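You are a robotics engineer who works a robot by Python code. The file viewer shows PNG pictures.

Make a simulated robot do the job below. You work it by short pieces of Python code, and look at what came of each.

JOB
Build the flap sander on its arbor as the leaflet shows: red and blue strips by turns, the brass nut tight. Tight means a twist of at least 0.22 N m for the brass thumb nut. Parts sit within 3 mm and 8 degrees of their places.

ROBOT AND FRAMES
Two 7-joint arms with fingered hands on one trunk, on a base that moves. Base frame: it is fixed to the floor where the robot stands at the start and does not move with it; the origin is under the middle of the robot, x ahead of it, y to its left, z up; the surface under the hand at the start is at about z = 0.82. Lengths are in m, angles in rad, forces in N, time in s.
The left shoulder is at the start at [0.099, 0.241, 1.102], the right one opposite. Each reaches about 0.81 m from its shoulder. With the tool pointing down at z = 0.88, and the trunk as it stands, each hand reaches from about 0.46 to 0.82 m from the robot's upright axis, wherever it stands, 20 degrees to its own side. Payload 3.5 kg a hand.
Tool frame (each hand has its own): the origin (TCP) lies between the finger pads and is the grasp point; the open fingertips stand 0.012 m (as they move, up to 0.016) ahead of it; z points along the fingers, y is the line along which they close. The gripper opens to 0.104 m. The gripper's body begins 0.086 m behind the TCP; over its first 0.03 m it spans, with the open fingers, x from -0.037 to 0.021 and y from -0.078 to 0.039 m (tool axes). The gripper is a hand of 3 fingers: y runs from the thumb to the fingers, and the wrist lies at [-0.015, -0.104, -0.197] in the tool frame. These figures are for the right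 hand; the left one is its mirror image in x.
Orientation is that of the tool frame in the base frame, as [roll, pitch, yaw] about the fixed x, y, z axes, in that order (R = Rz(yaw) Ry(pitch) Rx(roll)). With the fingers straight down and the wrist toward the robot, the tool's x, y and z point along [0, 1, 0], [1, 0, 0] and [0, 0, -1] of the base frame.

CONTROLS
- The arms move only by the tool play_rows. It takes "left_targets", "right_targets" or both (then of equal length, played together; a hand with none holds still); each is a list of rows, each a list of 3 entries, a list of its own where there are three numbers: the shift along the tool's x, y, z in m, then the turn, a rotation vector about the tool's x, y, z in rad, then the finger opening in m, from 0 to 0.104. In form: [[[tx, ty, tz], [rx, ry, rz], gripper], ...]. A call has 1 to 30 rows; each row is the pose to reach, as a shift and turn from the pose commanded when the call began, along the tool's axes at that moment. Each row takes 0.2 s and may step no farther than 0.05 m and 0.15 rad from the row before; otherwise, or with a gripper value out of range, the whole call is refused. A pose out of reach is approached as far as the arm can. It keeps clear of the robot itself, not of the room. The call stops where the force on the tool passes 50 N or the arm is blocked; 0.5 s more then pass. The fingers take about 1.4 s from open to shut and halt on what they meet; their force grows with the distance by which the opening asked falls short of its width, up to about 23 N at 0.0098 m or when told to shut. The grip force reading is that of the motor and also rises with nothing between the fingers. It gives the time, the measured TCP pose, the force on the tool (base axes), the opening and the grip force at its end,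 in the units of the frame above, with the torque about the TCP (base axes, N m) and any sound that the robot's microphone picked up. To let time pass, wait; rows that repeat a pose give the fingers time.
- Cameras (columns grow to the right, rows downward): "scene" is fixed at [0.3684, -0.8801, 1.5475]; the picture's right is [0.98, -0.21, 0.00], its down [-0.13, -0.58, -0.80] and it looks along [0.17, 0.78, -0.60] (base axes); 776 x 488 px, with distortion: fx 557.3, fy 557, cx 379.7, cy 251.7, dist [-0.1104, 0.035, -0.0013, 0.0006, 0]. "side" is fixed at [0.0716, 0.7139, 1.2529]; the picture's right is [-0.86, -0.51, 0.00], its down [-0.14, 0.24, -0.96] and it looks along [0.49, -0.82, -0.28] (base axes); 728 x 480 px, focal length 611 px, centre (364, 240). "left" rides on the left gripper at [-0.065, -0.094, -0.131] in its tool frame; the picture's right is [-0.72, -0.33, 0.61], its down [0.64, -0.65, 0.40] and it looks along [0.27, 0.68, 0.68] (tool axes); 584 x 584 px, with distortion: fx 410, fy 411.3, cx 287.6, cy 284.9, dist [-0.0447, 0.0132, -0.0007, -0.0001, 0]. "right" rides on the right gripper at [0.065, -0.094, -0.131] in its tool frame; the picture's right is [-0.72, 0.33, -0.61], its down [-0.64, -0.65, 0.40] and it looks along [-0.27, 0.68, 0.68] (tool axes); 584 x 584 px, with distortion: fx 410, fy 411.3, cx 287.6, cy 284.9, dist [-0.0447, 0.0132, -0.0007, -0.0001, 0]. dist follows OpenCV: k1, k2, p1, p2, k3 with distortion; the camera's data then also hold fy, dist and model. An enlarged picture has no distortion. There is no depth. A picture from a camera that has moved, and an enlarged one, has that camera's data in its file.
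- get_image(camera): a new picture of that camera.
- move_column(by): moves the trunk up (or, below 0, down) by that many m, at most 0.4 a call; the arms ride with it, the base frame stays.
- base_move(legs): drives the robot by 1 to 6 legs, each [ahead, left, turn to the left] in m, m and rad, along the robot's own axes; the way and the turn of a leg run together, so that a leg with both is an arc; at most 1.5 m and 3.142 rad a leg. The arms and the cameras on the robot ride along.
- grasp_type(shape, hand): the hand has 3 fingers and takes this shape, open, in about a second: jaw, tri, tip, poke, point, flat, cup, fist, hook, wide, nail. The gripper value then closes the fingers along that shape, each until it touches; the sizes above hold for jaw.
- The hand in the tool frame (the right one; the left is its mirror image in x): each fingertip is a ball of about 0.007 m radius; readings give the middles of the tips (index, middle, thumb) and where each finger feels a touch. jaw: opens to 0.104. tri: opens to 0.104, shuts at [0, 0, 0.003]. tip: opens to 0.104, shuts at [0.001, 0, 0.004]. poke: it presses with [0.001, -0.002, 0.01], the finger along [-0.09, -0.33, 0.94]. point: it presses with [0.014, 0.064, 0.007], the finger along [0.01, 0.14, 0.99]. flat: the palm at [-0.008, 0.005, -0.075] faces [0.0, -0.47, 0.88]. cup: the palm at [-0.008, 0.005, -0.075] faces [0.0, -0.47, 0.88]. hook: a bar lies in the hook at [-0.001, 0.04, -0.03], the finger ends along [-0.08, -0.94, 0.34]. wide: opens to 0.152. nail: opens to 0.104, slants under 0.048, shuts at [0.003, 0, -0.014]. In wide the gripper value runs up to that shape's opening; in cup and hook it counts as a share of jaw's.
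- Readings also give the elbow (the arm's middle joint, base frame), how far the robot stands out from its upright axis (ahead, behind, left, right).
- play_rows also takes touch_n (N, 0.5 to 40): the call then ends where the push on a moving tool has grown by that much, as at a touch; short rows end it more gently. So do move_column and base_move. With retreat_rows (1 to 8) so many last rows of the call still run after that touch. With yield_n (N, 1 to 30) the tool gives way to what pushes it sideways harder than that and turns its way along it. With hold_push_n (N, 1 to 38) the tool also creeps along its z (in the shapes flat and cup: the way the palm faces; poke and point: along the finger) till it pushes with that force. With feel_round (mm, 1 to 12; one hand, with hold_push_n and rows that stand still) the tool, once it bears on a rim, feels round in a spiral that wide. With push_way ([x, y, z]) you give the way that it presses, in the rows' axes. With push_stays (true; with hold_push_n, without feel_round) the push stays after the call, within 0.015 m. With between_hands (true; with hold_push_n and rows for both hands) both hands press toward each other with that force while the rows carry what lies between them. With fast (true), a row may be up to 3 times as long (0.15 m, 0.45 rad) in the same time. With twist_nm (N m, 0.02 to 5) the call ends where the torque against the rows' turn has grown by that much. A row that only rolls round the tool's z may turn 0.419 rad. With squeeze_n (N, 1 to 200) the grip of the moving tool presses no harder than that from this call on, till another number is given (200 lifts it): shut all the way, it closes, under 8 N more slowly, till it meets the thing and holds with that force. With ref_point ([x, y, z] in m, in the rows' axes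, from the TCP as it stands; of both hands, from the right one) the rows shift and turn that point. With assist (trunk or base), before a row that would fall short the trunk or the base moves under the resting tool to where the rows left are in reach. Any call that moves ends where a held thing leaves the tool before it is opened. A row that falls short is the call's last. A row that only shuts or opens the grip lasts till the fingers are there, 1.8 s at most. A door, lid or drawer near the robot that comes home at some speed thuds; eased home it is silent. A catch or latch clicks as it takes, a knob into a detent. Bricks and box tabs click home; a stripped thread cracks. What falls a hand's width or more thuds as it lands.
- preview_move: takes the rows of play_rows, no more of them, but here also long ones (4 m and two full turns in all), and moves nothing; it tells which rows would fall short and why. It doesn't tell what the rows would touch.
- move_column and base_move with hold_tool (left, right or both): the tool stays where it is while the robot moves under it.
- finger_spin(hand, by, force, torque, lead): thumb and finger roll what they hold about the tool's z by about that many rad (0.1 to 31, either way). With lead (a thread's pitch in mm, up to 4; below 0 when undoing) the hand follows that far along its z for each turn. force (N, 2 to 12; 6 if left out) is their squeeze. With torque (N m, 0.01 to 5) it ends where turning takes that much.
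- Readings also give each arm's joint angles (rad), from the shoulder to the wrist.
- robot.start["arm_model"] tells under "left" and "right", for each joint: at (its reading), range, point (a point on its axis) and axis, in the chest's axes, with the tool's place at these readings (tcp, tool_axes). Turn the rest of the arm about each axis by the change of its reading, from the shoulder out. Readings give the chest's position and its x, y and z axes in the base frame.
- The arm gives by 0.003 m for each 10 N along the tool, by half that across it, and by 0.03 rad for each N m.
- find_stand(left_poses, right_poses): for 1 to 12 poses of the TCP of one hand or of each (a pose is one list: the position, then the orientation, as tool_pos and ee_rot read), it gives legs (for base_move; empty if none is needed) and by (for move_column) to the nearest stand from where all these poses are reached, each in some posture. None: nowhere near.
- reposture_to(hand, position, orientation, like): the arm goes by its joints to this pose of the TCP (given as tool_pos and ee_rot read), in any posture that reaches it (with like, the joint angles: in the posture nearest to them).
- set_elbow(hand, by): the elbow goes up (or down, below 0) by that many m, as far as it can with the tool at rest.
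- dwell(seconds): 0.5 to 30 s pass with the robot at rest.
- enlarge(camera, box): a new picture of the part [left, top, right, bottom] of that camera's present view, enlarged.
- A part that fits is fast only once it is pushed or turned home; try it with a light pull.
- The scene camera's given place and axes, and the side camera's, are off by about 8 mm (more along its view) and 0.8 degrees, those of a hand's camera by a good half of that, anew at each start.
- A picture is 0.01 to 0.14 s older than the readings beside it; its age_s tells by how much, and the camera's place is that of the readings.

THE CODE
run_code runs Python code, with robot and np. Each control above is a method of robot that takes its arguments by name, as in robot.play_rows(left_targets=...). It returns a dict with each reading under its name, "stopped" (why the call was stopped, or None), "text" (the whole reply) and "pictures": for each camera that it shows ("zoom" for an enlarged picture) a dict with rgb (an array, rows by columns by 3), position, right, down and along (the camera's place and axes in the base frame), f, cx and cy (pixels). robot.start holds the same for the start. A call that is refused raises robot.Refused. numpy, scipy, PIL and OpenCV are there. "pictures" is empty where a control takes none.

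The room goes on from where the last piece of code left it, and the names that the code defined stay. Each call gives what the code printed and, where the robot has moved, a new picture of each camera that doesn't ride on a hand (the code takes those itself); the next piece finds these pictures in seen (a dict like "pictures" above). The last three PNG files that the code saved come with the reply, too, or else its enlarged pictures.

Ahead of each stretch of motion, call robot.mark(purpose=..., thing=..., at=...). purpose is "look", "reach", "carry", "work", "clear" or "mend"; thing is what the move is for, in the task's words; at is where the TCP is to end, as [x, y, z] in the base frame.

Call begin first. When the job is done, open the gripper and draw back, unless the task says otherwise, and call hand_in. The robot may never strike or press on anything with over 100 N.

Request:
begin()

```text
The code runs in /workdir/runs/start0.
time_s: 0.0
left_tool_pos: [0.4709, 0.1304, 1.177]
left_ee_rot: [3.141, -0.001, 1.57]
left_wrist_force: [-0.2, -0.2, 0.6]
left_moment: [-0.01, 0.01, 0.02]
left_width: 0.1036
left_gripper_force: 0.0
left_shape: jaw
left_fingertips: [[-0.0056, 0.0581, 0.0027], [0.0115, 0.0592, 0.0035], [-0.0003, -0.0591, 0.002]]
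left_joint angles: [2.168, 0.545, -1.031, 1.864, 1.447, -2.011, 1.229]
left_elbow: [0.3479, 0.3728, 1.2143]
right_tool_pos: [0.474, -0.2174, 1.1535]
right_ee_rot: [3.141, 0.0, 1.571]
right_wrist_force: [0.7, 1.1, 0.4]
right_moment: [0.01, 0.03, 0.06]
right_width: 0.1036
right_gripper_force: 0.0
right_shape: jaw
right_fingertips: [[0.0054, 0.0582, 0.0026], [-0.0117, 0.0588, 0.0044], [-0.0001, -0.0589, 0.0019]]
right_joint angles: [2.018, 0.787, -0.901, 1.979, 1.424, -2.011, 1.059]
right_elbow: [0.3206, -0.4369, 1.1687]
trunk travel left (down, up): [-0.2, 0.554]
robot x, y, heading: [0.0034, -0.0002, 0.002]
stands out: [0.549, 0.24, 0.447, 0.513]
chest position: [0.08, 0.0001, 1.1058]
chest axes: [[0.9752, 0.0, -0.2213], [0.0, 1.0, 0.0], [0.2213, 0.0, 0.9752]]
at 0 s; pictures: scene, side
```

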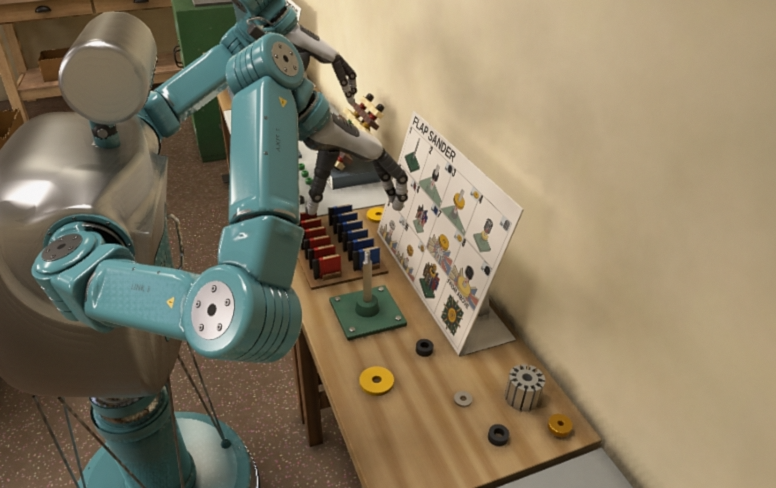

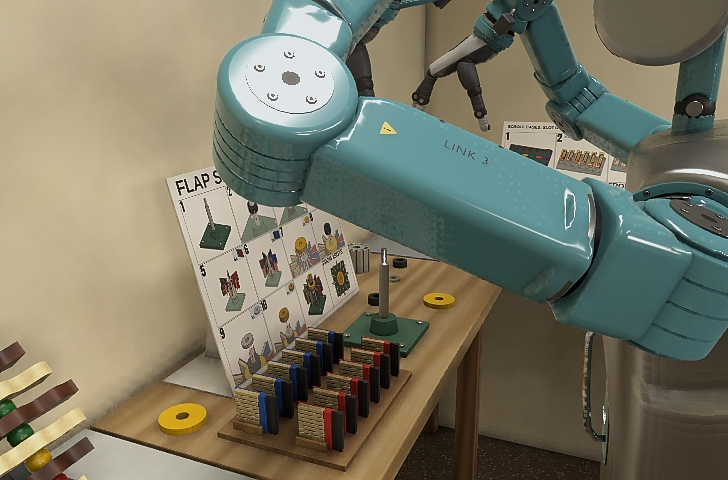

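```python
from PIL import Image
import os
print(os.getcwd())
def sv(r, name, key=None):
    p=r['pictures']
    k=key or list(p.keys())[0]
    Image.fromarray(p[k]['rgb']).save(name)
    return p[k]
r=robot.get_image(camera='left'); L0=sv(r,'l0.png'); print({k:v for k,v in L0.items() if k!='rgb'})
r=robot.get_image(camera='right'); R0=sv(r,'r0.png'); print({k:v for k,v in R0.items() if k!='rgb'})
r=robot.enlarge(camera='scene', box=[370,100,530,360]); Z=sv(r,'z0.png'); print({k:v for k,v in Z.items() if k!='rgb'}, Z['rgb'].shape)
print(robot.start.keys())
print(robot.start['arm_model'])
```

```text
/workdir/runs/start0
{'position': array([0.3767, 0.0652, 1.3088]), 'right': array([-0.3261, -0.7187, -0.6141]), 'down': array([-0.6521,  0.6413, -0.4043]), 'along': array([ 0.6844,  0.2686, -0.6779]), 'f': 410.0, 'cx': 287.6, 'cy': 284.9, 'fy': 411.3, 'dist': array([-0.0447,  0.0132, -0.0007, -0.0001,  0.    ]), 'model': 'radial', 'age_s': 0.034}
{'position': array([ 0.3804, -0.1497,  1.2852]), 'right': array([ 0.3276, -0.7197,  0.612 ]), 'down': array([-0.6526, -0.6408, -0.4042]), 'along': array([ 0.6831, -0.267 , -0.6798]), 'f': 410.0, 'cx': 287.6, 'cy': 284.9, 'fy': 411.3, 'dist': array([-0.0447,  0.0132, -0.0007, -0.0001,  0.    ]), 'model': 'radial', 'age_s': 0.014}
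{'position': array([ 0.3684, -0.8801,  1.5475]), 'right': array([ 0.9774, -0.2116,  0.    ]), 'down': array([-0.1261, -0.5826, -0.8029]), 'along': array([ 0.1699,  0.7848, -0.5961]), 'f': 1029.9, 'cx': 255.9, 'cy': 284.4, 'age_s': 0.025} (487, 776, 3)
dict_keys(['stopped', 'text', 'time_s', 'left_tool_pos', 'left_ee_rot', 'left_wrist_force', 'left_moment', 'left_width', 'left_gripper_force', 'left_shape', 'left_fingertips', 'left_joint angles', 'left_elbow', 'right_tool_pos', 'right_ee_rot', 'right_wrist_force', 'right_moment', 'right_width', 'right_gripper_force', 'right_shape', 'right_fingertips', 'right_joint angles', 'right_elbow', 'trunk travel left (down, up)', 'robot x, y, heading', 'stands out', 'chest position', 'chest axes', 'pictures', 'arm_model'])
{'left': {'at': [2.16752, 0.54367, -1.03201, 1.86331, 1.44635, -2.0101, 1.22836], 'range': [[-1.15192, 2.96706], [-0.40143, 2.56563], [-2.56563, 2.56563], [0.03491, 2.51327], [-2.86234, 2.86234], [-2.00713, 2.00713], [-3.00197, 3.00197]], 'point': [[0.02, 0.1735, 0.0], [0.02, 0.2405, 0.0], [0.0841, 0.2873, 0.0435], [0.2358, 0.3754, 0.1644], [0.2445, 0.3076, 0.2283], [0.2201, 0.1463, 0.3243], [0.2621, 0.1463, 0.2888]], 'axis': [[0.0, -1.0, 0.0], [-0.5619, 0.0, 0.8272], [-0.7079, -0.5174, -0.4809], [0.7019, -0.4391, -0.5608], [0.1285, 0.8525, -0.5067], [-0.6081, -0.3359, -0.7193], [-0.7637, 0.0, 0.6456]], 'slides': [False, False, False, False, False, False, False], 'tcp': [0.3657, 0.1312, 0.155], 'tool_axes': [[-0.0001, 1.0, 0.0], [0.9752, 0.0001, 0.2213], [0.2213, 0.0, -0.9752]]}, 'right': {'at': [2.01673, 0.78662, -0.90129, 1.97833, 1.42419, -2.0101, 1.05854], 'range': [[-1.15192, 2.96706], [-0.40143, 2.56563], [-2.56563, 2.56563], [0.03491, 2.51327], [-2.86234, 2.86234], [-2.00713, 2.00713], [-3.00197, 3.00197]],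 'point': [[0.02, -0.1735, 0.0], [0.02, -0.2405, 0.0], [0.0777, -0.3046, 0.0276], [0.2189, -0.4381, 0.1148], [0.2349, -0.3802, 0.1866], [0.2276, -0.2308, 0.3027], [0.2696, -0.2308, 0.2672]], 'axis': [[0.0, -1.0, 0.0], [0.4313, 0.0, -0.9022], [0.6372, -0.7079, 0.3046], [-0.7346, -0.4383, 0.5179], [-0.0385, 0.7891, 0.6131], [0.5628, -0.4898, 0.6658], [0.7637, 0.0, -0.6456]], 'slides': [False, False, False, False, False, False, False], 'tcp': [0.3731, -0.2157, 0.1334], 'tool_axes': [[-0.0002, 1.0, -0.0002], [0.9752, 0.0002, 0.2214], [0.2214, -0.0002, -0.9752]]}}
at 0 s; pictures: l0.png, r0.png, z0.png
```

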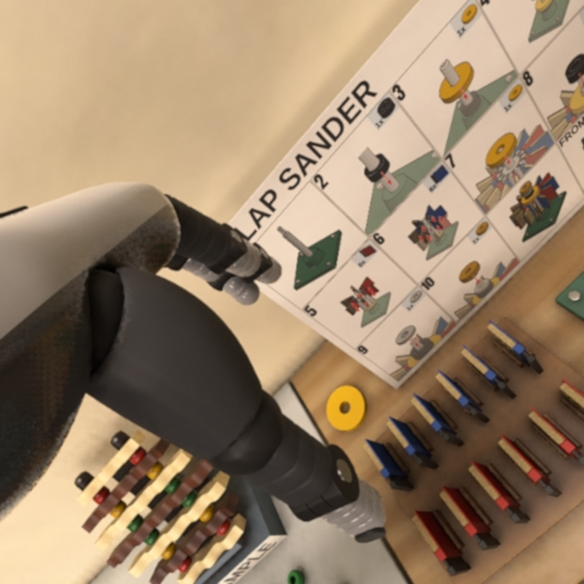

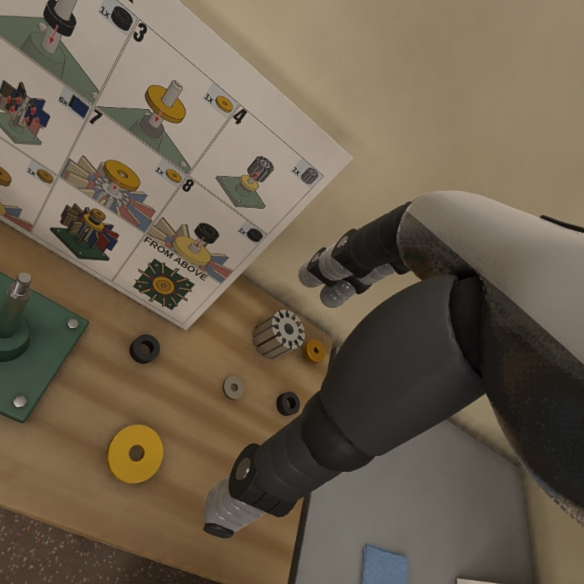

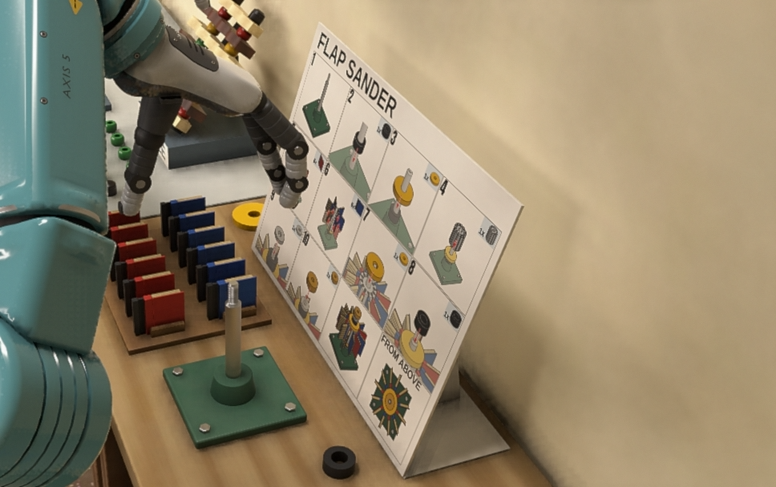

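```python
def enl(cam, box, name):
    r=robot.enlarge(camera=cam, box=box); return sv(r,name)
a=enl('left',[250,130,450,330],'z1.png'); print(a['rgb'].shape)
b=enl('left',[320,190,520,390],'z2.png')
c=enl('right',[50,130,290,330],'z3.png')
```

```text
(584, 584, 3)
at 0 s; pictures: z1.png, z2.png, z3.png
```

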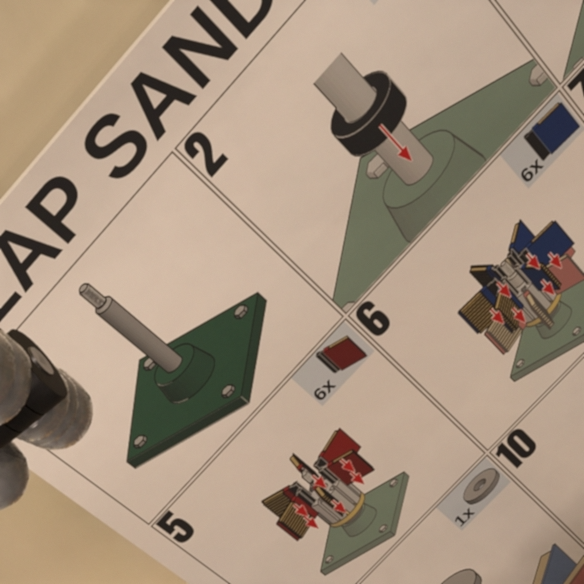

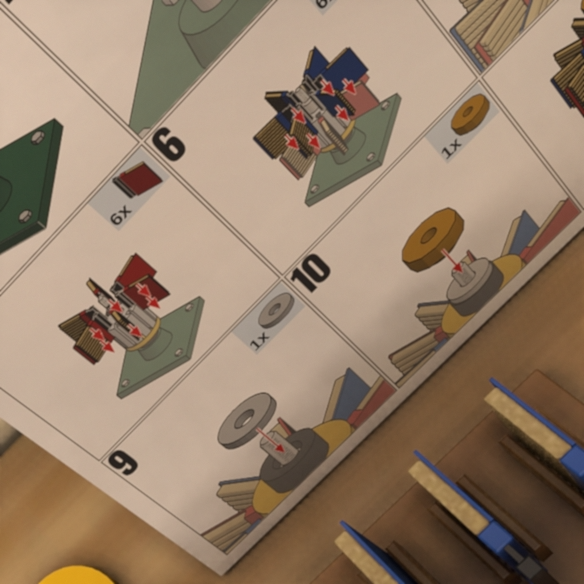

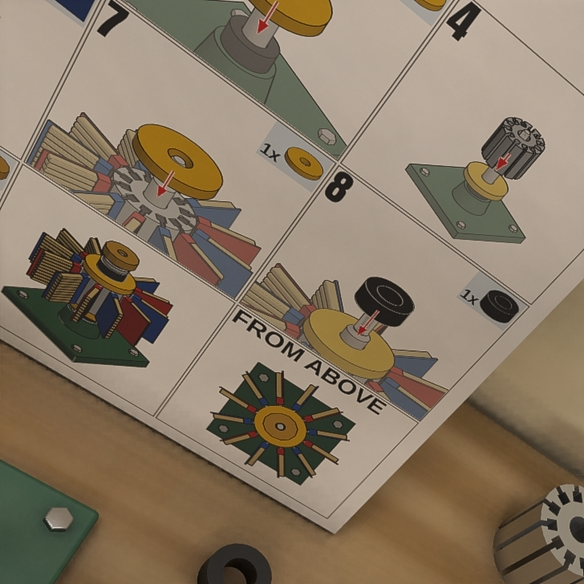

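```python
a=enl('right',[125,245,205,325],'z1.png')
b=enl('right',[45,190,125,270],'z2.png')
c=enl('right',[205,140,325,220],'z3.png')
```

```text
at 0 s; pictures: z1.png, z2.png, z3.png
```

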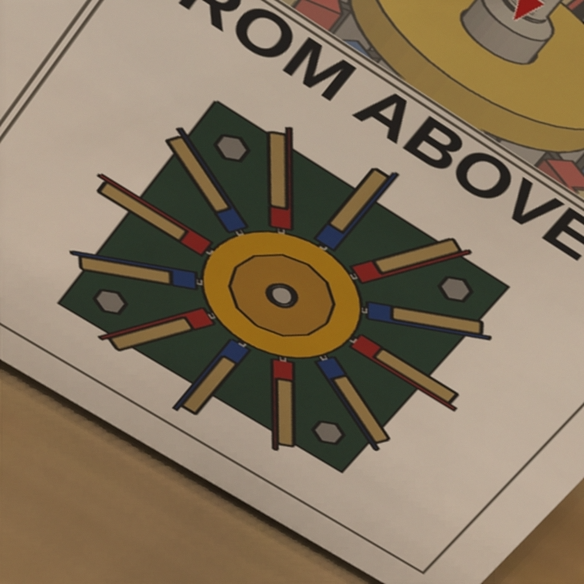

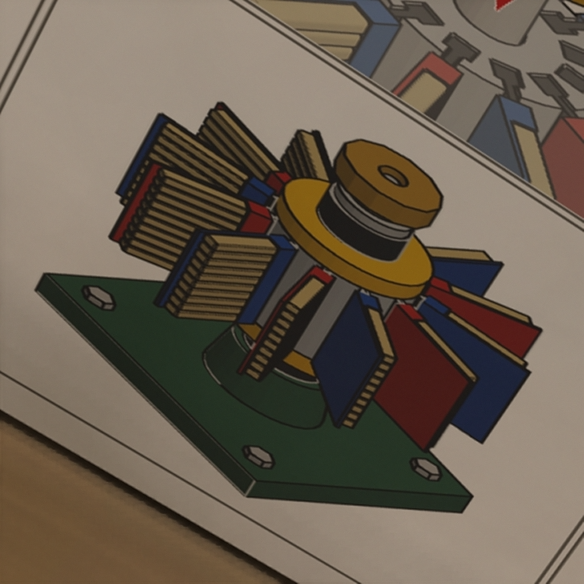

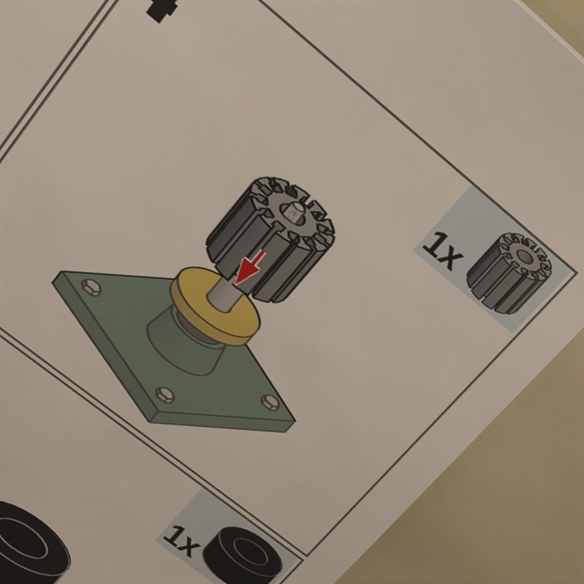

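```python
a=enl('right',[240,295,340,395],'z1.png')
b=enl('scene',[470,350,590,460],'z2.png')
c=enl('side',[220,310,420,470],'z3.png')
```

```text
at 0 s; pictures: z1.png, z2.png, z3.png
```

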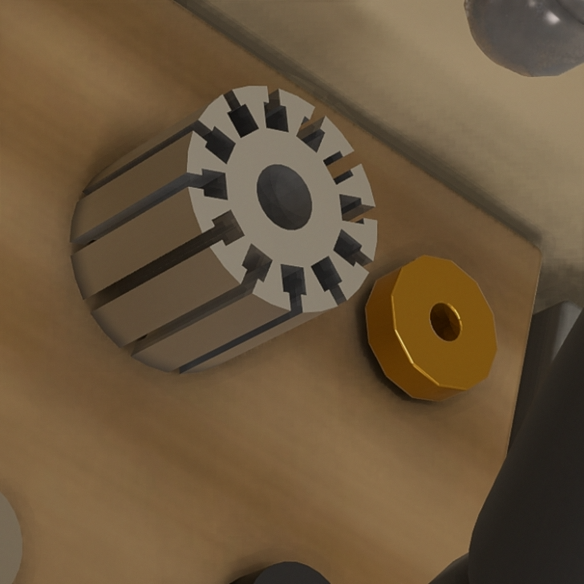

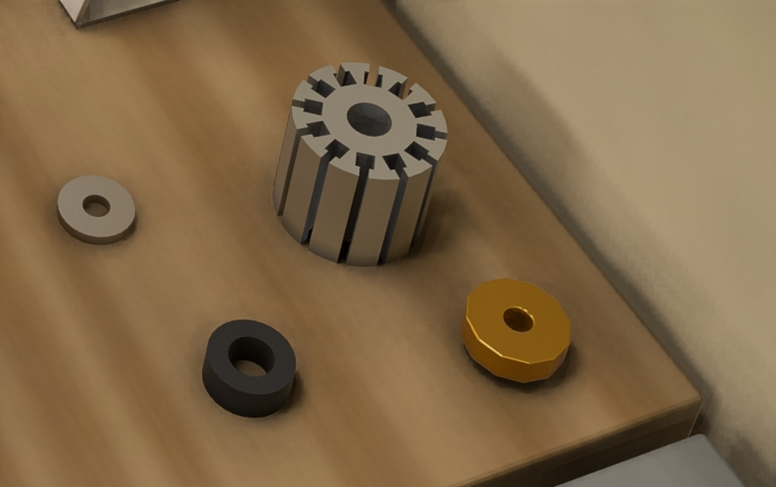

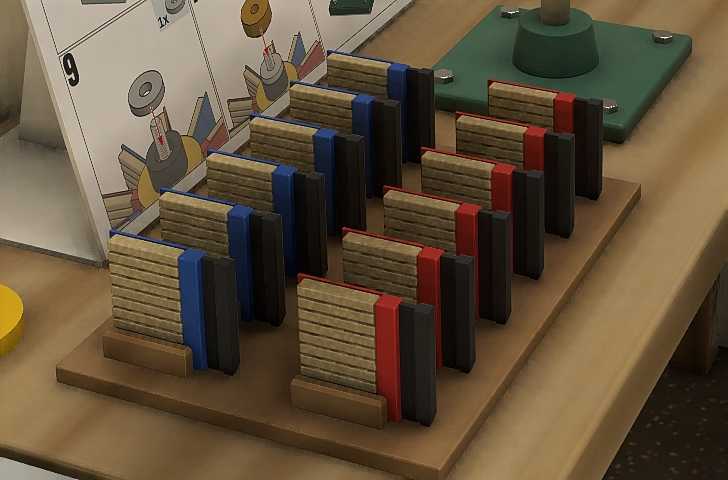

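```python
import cv2, pickle
from scipy.spatial.transform import Rotation as Rot
from scipy.optimize import least_squares
np.set_printoptions(precision=4, suppress=True, linewidth=150)
def Rc(c): return np.array([c['right'],c['down'],c['along']],float)
def ortho(R):
    U,S,Vt=np.linalg.svd(R); return U@Vt
def Kc(c): return np.array([[c['f'],0,c['cx']],[0,c.get('fy',c['f']),c['cy']],[0,0,1.]])
def Dc(c): return np.array(c.get('dist',np.zeros(5)),float)
def proj(c,P):
    P=np.atleast_2d(P).astype(float); X=(P-np.array(c['position']))@Rc(c).T
    uv,_=cv2.projectPoints(X,np.zeros(3),np.zeros(3),Kc(c),Dc(c)); return uv.reshape(-1,2)
def ray(c,uv):
    x=cv2.undistortPoints(np.array(uv,float).reshape(-1,1,2),Kc(c),Dc(c)).reshape(-1,2)
    d=np.c_[x,np.ones(len(x))]@Rc(c); return d/np.linalg.norm(d,axis=1,keepdims=True)
def onz(c,uv,z):
    d=ray(c,uv); p=np.array(c['position']); t=(z-p[2])/d[:,2]; o=p+d*t[:,None]; return o if len(o)>1 else o[0]
def tri(obs):
    A=np.zeros((3,3));b=np.zeros(3)
    for c,uv in obs:
        d=ray(c,uv)[0];M=np.eye(3)-np.outer(d,d);A+=M;b+=M@np.array(c['position'])
    P=np.linalg.solve(A,b)
    return P,[np.round(proj(c,P)[0]-uv,1) for c,uv in obs]
S0=robot.start['pictures']['scene']; D0=robot.start['pictures']['side']
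A_sc=enl('scene',[315,240,425,345],'z1.png')
A_sd=enl('side',[320,235,465,365],'z2.png')
A_r=enl('right',[0,265,170,435],'z3.png')
for c in (A_sc,A_sd,A_r): print({k:v for k,v in c.items() if k!='rgb'})
```

```text
{'position': array([ 0.3684, -0.8801,  1.5475]), 'right': array([ 0.9774, -0.2116,  0.    ]), 'down': array([-0.1261, -0.5826, -0.8029]), 'along': array([ 0.1699,  0.7848, -0.5961]), 'f': 2573.9, 'cx': 433.0, 'cy': 53.9, 'age_s': 0.025}
{'position': array([0.0716, 0.7139, 1.2529]), 'right': array([-0.8597, -0.5108,  0.    ]), 'down': array([-0.145 ,  0.2441, -0.9588]), 'along': array([ 0.4898, -0.8243, -0.2839]), 'f': 2255.7, 'cx': 258.8, 'cy': 18.5, 'age_s': 0.024}
{'position': array([ 0.3804, -0.1497,  1.2852]), 'right': array([ 0.3276, -0.7197,  0.612 ]), 'down': array([-0.6526, -0.6408, -0.4042]), 'along': array([ 0.6831, -0.267 , -0.6798]), 'f': 1355.6, 'cx': 974.2, 'cy': 71.2, 'age_s': 0.014}
at 0 s; pictures: z1.png, z2.png, z3.png
```

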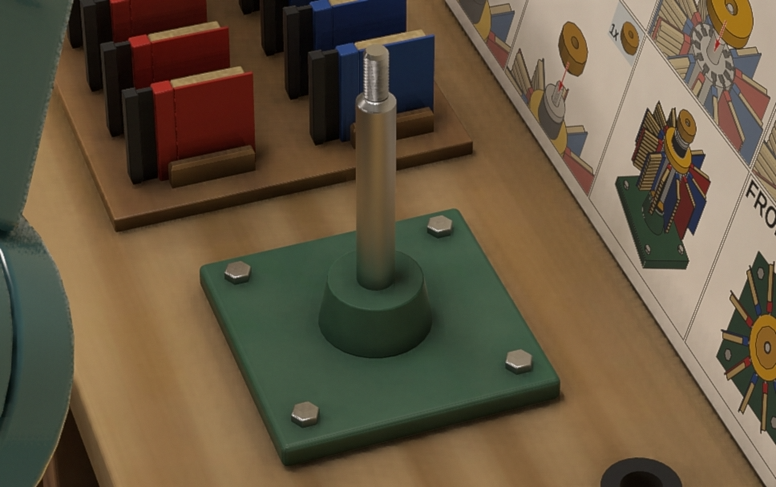

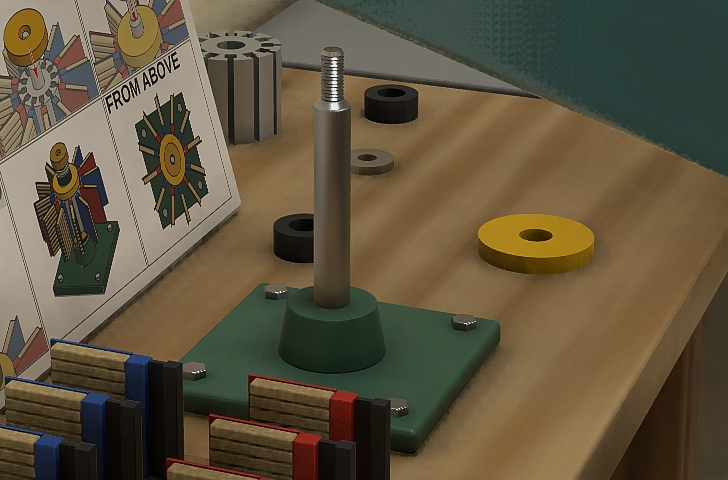

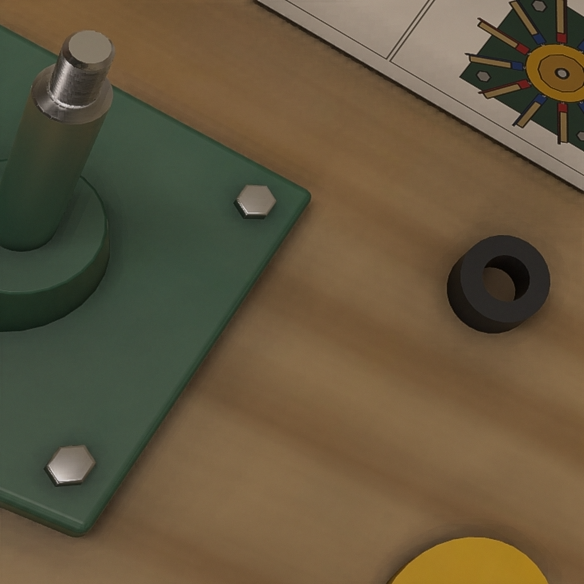

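```python
B_sc=enl('scene',[350,325,520,455],'z1.png')
B_r=enl('right',[95,320,310,535],'z2.png')
B_l=enl('left',[320,310,584,574],'z3.png')
```

```text
at 0 s; pictures: z1.png, z2.png, z3.png
```

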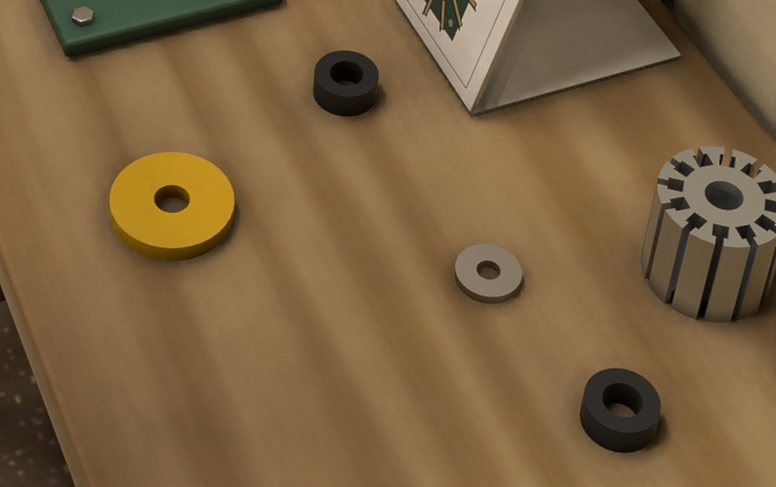

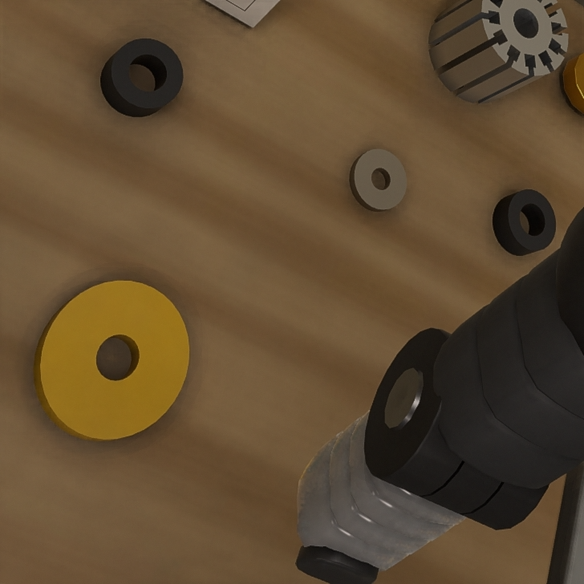

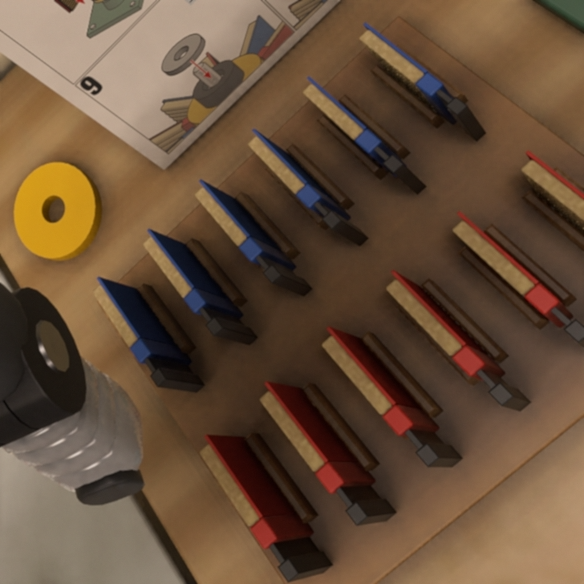

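```python
C_sd=enl('side',[145,370,365,480],'z1.png')
C_l=enl('left',[400,490,490,580],'z2.png')
C_sc=enl('scene',[290,195,400,295],'z3.png')
```

```text
at 0 s; pictures: z1.png, z2.png, z3.png
```

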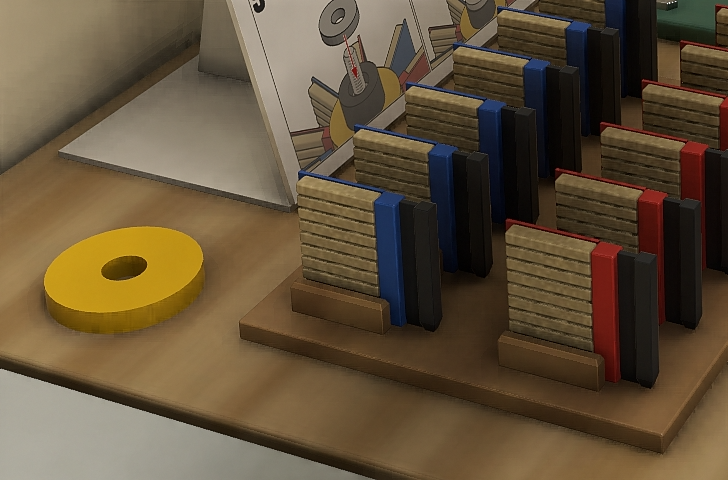

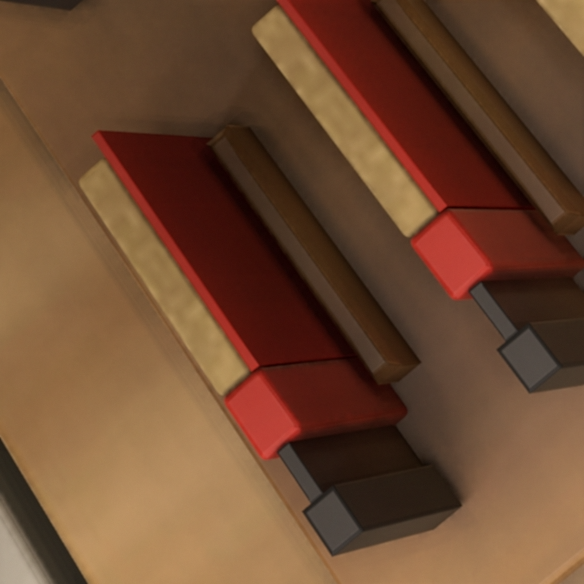

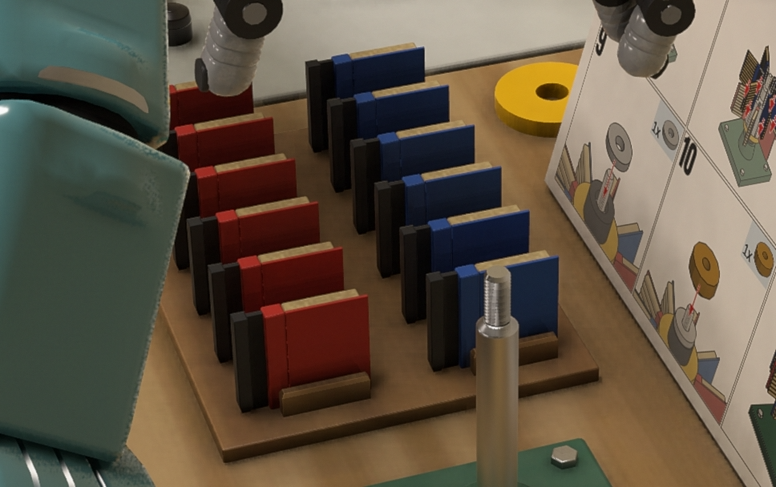

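```python
imgs={'A_sc':('sc',A_sc),'A_sd':('sd',A_sd),'A_r':('r',A_r),'B_sc':('sc',B_sc),'B_r':('r',B_r),'B_l':('l',B_l),'C_sd':('sd',C_sd),'C_l':('l',C_l),'C_sc':('sc',C_sc),'L0':('l',L0)}
obs={
'tip':[('A_sc',375,50),('A_sd',333,50),('A_r',90,47)],
'b1':[('A_sc',518,357),('A_sd',276,289),('A_r',255,200)],
'b2':[('A_sc',305,410),('A_sd',464,319),('A_r',70,464)],
'b3':[('A_sc',440,222),('A_sd',194,368),('L0',573.5,296)],
'fl1':[('B_sc',172,199),('A_sd',536,235),('B_r',117.5,357)],
'sp1':[('B_sc',346,72),('B_r',147,73)],
'sp2':[('B_sc',622,398),('B_r',531,220),('A_sd',391,91)],
'wash':[('B_sc',488,269),('B_r',380,178),('A_sd',368,157)],
'hub':[('B_sc',724,195),('B_r',525,23),('A_sd',231,45)],
'fl2':[('C_sd',124,268),('B_l',53,209),('C_sc',552,91)],
'rk_pp':[('C_sc',598,368),('B_l',401,17)],
'r6':[('C_sd',507,220),('C_l',96,133)],
'b6':[('C_sd',299,172),('B_l',97,279),('C_sc',423,47)],
'bl1':[('C_sc',558,256),('B_l',365,24),('A_sd',51,340)],
'r1':[('C_sc',368,296),('B_l',528,153),('A_sd',248,377)],
}
def adj(c,x):
    c2=dict(c); R=Rot.from_rotvec(x[3:6]).as_matrix()
    c2['position']=np.array(c['position'])+x[:3]
    M=ortho(Rc(c))@R.T
    c2['right'],c2['down'],c2['along']=M
    return c2
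cams=['sc','sd','r','l']; names=list(obs)
P0=np.array([tri([(imgs[i][1],np.array([u,v],float)) for i,u,v in obs[n]])[0] for n in names])
sig={'sc':(.006,.012),'sd':(.006,.012),'r':(.003,.007),'l':(.003,.007)}
def res(x):
    cx={k:x[6*i:6*i+6] for i,k in enumerate(cams)}; P=x[24:].reshape(-1,3); o=[]
    for k in cams: o+=list(cx[k][:3]/sig[k][0])+list(cx[k][3:]/sig[k][1])
    for n,p in zip(names,P):
        for i,u,v in obs[n]:
            k,c=imgs[i]; o+=list((proj(adj(c,cx[k]),p)[0]-[u,v])/1.0)
    return np.array(o)
s=least_squares(res,np.r_[np.zeros(24),P0.ravel()],x_scale=0.01)
CX={k:s.x[6*i:6*i+6] for i,k in enumerate(cams)}; PP=dict(zip(names,s.x[24:].reshape(-1,3)))
print(CX); print(np.sqrt(np.mean(s.fun[24:]**2)), np.abs(s.fun[24:]).max())
for n in names: print(n,PP[n])
```

```text
{'sc': array([-0.0016, -0.0012,  0.0049,  0.0108, -0.0112,  0.0004]), 'sd': array([ 0.0017, -0.0015,  0.0031,  0.005 , -0.0011,  0.0094]), 'r': array([-0.002 ,  0.0007,  0.0013,  0.0041,  0.0011,  0.0003]), 'l': array([ 0.002 , -0.    , -0.0033, -0.0048,  0.0022,  0.0016])}
0.31606996570393897 0.9132320232697566
tip [ 0.5212 -0.0841  0.9677]
b1 [ 0.5728 -0.1234  0.832 ]
b2 [ 0.4817 -0.1367  0.8324]
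b3 [ 0.5598 -0.0318  0.8321]
fl1 [ 0.5023 -0.2601  0.8254]
sp1 [ 0.6026 -0.2024  0.8305]
sp2 [ 0.664  -0.4093  0.8308]
wash [ 0.6347 -0.3261  0.8215]
hub [ 0.7342 -0.3427  0.8664]
fl2 [0.617  0.2582 0.8253]
rk_pp [0.5889 0.0319 0.8239]
r6 [0.4625 0.2203 0.8746]
b6 [0.5472 0.2334 0.8745]
bl1 [0.5744 0.0495 0.874 ]
r1 [0.4892 0.0372 0.8737]
at 0 s; pictures: none, as the robot has not moved
```

```python
def A(n):
    k,c=imgs[n]; return adj(c,CX[k])
def dist_at(n,uv1,uv2,P):
    c=A(n); d=(np.array(P)-c['position'])@c['along']; return np.hypot(*(np.array(uv1)-uv2))*d/c['f']
print('flange D',dist_at('B_sc',(110,202),(234,198),PP['fl1']),'hole',dist_at('B_sc',(154,199),(190,199),PP['fl1']))
print('sp1 D',dist_at('B_sc',(314,73),(378,72),PP['sp1']),'hole',dist_at('B_sc',(329,72),(363,72),PP['sp1']))
print('sp2 D',dist_at('B_sc',(583,398),(661,398),PP['sp2']),'hole',dist_at('B_sc',(602,398),(642,398),PP['sp2']))
print('wash D',dist_at('B_sc',(455,269),(523,269),PP['wash']),'hole',dist_at('B_sc',(476,269),(501,269),PP['wash']))
print('shaft D',dist_at('A_sd',(314,110),(351,110),PP['tip']),'thread',dist_at('A_sd',(321,70),(345,70),PP['tip']))
def zon(n,uv,xy):
    c=A(n); d=ray(c,uv)[0]; p=c['position']; t=((np.array(xy[:2])-p[:2])@d[:2])/(d[:2]@d[:2]); return (p+t*d)
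for nm,uv in [('tip',(333,50)),('thread end',(333,99)),('shoulder',(333,107)),('boss top',(332,302)),('boss bottom',(332,350))]: print(nm,zon('A_sd',uv,PP['tip']))
for nm,uv in [('tip',(375,50)),('boss top',(375,279)),('boss bottom',(375,320))]: print(nm,zon('A_sc',uv,PP['tip']))
H_sc=enl('scene',[495,355,585,445],'z1.png'); H_r=enl('right',[245,300,335,390],'z2.png')
imgs['H_sc']=('sc',H_sc); imgs['H_r']=('r',H_r)
# strip geometry
z=0.8746
for nm,uv in [('cloth end',(96,133)),('bristle end1',(79,183)),('bristle end2',(103,160)),('spine a',(226,398)),('spine b',(259,367)),('spine c',(300,428)),('spine d',(266,459)),('neck a',(279,450)),('neck b',(290,443)),('bead a',(304,510)),('bead b',(332,486)),('bead c',(361,531)),('bead d',(332,555))]:
    print(nm,onz(A('C_l'),uv,z))
for nm,uv in [('rack corner top',(663,437))]: print(nm,onz(A('C_sd'),uv,0.824))
```

```text
flange D 0.05786675265142663 hole 0.01679129087124629
sp1 D 0.03176933544908469 hole 0.016875399597739964
sp2 D 0.032795241259294616 hole 0.016818072440663905
wash D 0.030820567989102213 hole 0.01133109117246405
shaft D 0.01570632271183782 thread 0.01018788500227318
tip [ 0.5211 -0.0841  0.9678]
thread end [ 0.5209 -0.0842  0.9458]
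shoulder [ 0.5209 -0.0842  0.9422]
boss top [ 0.5208 -0.0842  0.8517]
boss bottom [ 0.5207 -0.0843  0.8287]
tip [ 0.5212 -0.0841  0.9675]
boss top [ 0.5207 -0.084   0.8502]
boss bottom [ 0.5206 -0.084   0.8275]
cloth end [0.4625 0.2203 0.8746]
bristle end1 [0.458  0.2266 0.8746]
bristle end2 [0.4589 0.2213 0.8746]
spine a [0.4256 0.2215 0.8746]
spine b [0.4269 0.2147 0.8746]
spine c [0.4184 0.2136 0.8746]
spine d [0.4172 0.2204 0.8746]
neck a [0.4174 0.218  0.8746]
neck b [0.4175 0.216  0.8746]
bead a [0.4101 0.2188 0.8746]
bead b [0.411  0.2134 0.8746]
bead c [0.4052 0.2128 0.8746]
bead d [0.4044 0.2183 0.8746]
rack corner top [0.3886 0.2353 0.824 ]
at 0 s; pictures: z1.png, z2.png
```

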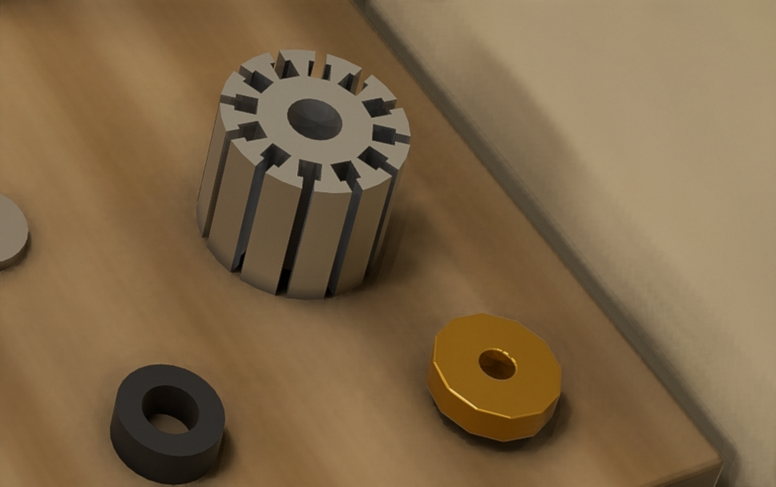

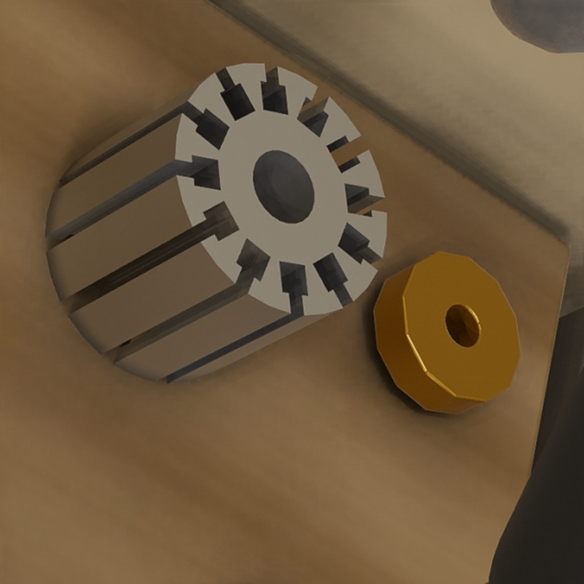

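```python
def rect(c,ctr,z,half=0.04,px=0.0001,grid=0.005):
    n=int(2*half/px); a=(np.arange(n)-n/2+.5)*px
    # image: up = +x, left = +y
    X=ctr[0]-a[:,None]+0*a[None,:]; Y=ctr[1]-a[None,:]+0*a[:,None]
    uv=proj(c,np.c_[X.ravel(),Y.ravel(),np.full(n*n,z)]).astype(np.float32).reshape(n,n,2)
    im=cv2.remap(c['rgb'],uv[...,0],uv[...,1],cv2.INTER_CUBIC)
    if grid:
        im=im.copy()
        for g in np.arange(-int(half/grid),int(half/grid)+1)*grid:
            for h in np.arange(-int(half/grid),int(half/grid)+1)*grid:
                cv2.circle(im,(int(n/2+g/px),int(n/2+h/px)),2 if g==0 and h==0 else 1,(0,255,0),-1)
    return im
def save(im,name): Image.fromarray(im).save(name)
nut,e=tri([(A('H_sc'),np.array([497,364.])),(A('H_r'),np.array([463,325.]))]);print('nut',nut,e); PP['nut']=nut
hub,e=tri([(A('H_sc'),np.array([315,119.])),(A('H_r'),np.array([283,187.]))]);print('hub',hub,e)
save(np.hstack([rect(A('H_sc'),hub,hub[2],0.035),rect(A('H_r'),hub,hub[2],0.035)]),'z1.png')
save(rect(A('C_l'),[0.434,0.22],0.8746,0.035),'z2.png')
print('nut D',dist_at('H_sc',(432,358),(562,372),nut))
```

```text
nut [ 0.7652 -0.4171  0.8337] [array([ 1.1, -0.9]), array([-0.8,  1.5])]
hub [ 0.7342 -0.343   0.8666] [array([ 0.4, -0.3]), array([-0.3,  0.6])]
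nut D 0.03920513320147685
at 0 s; pictures: z1.png, z2.png
```

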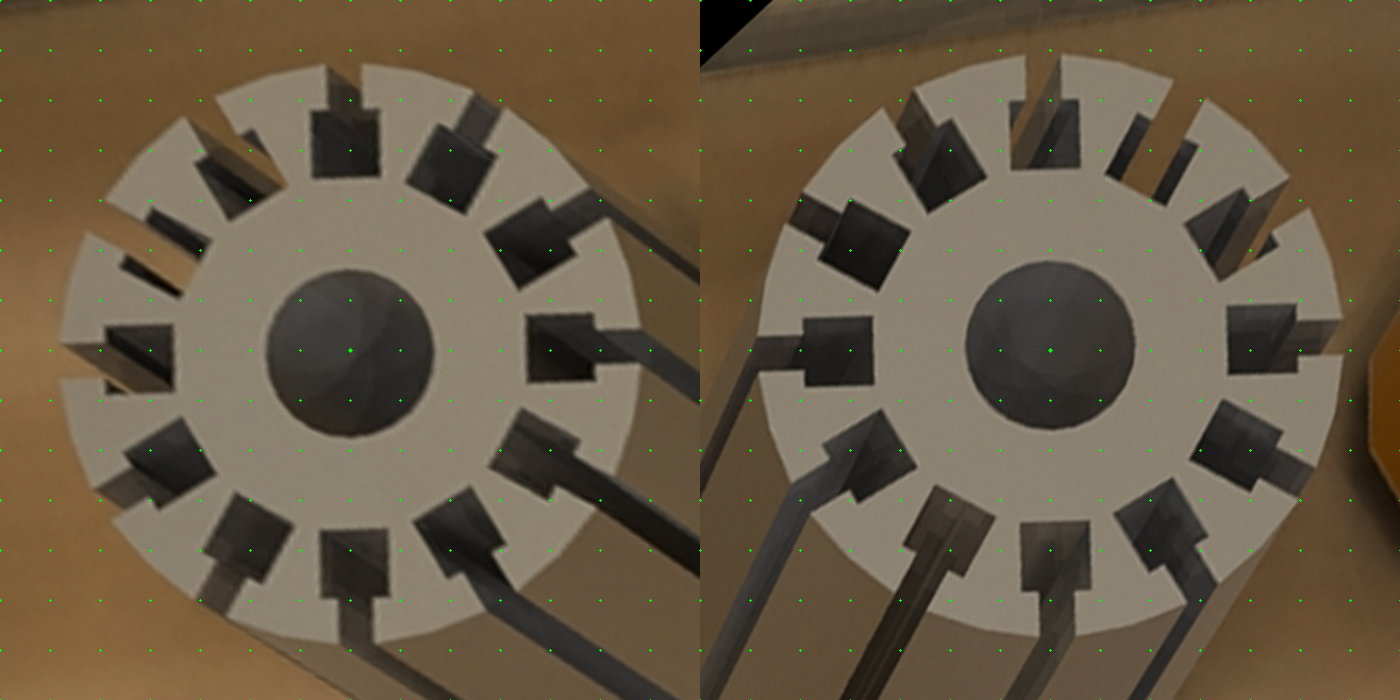

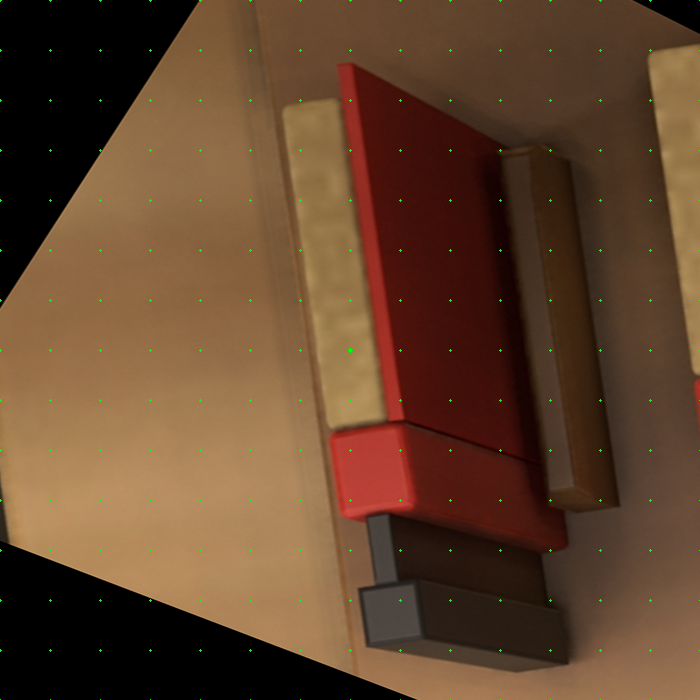

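```python
imgs['S0']=('sc',S0); imgs['D0']=('sd',D0); imgs['R0']=('r',R0)
print('leaf top right',tri([(A('S0'),np.array([523,208.])),(A('R0'),np.array([353,157.]))]))
print('leaf bot right',tri([(A('S0'),np.array([459,355.])),(A('R0'),np.array([186,330.]))]))
print('leaf top left',tri([(A('S0'),np.array([414,112.])),(A('D0'),np.array([165,179.]))]))
print('leaf bot left',onz(A('L0'),(395,387),0.82))
print('table corner',onz(A('S0'),(602,443),0.818),onz(A('S0'),(362,487),0.818),onz(A('S0'),(300,320),0.818),onz(A('D0'),(92,427),0.818))
E1=enl('side',[290,395,360,460],'z1.png'); imgs['E1']=('sd',E1)
E2=enl('scene',[305,245,355,290],'z2.png'); imgs['E2']=('sc',E2)
E3=enl('side',[345,240,465,320],'z3.png'); imgs['E3']=('sd',E3)
```

```text
leaf top right (array([ 0.7388, -0.218 ,  1.1114]), [array([-0.1,  0.2]), array([ 0.2, -0.3])])
leaf bot right (array([ 0.6593, -0.2312,  0.8207]), [array([-0.1,  0.1]), array([ 0.1, -0.1])])
leaf top left (array([0.678 , 0.1964, 1.1091]), [array([ 0.2, -0.5]), array([0.5, 0.8])])
leaf bot left [0.6017 0.1865 0.82  ]
table corner [ 0.82   -0.4581  0.818 ] [ 0.4406 -0.4494  0.818 ] [ 0.3897 -0.0784  0.818 ] [0.7038 0.3255 0.818 ]
at 0 s; pictures: z1.png, z2.png, z3.png
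```

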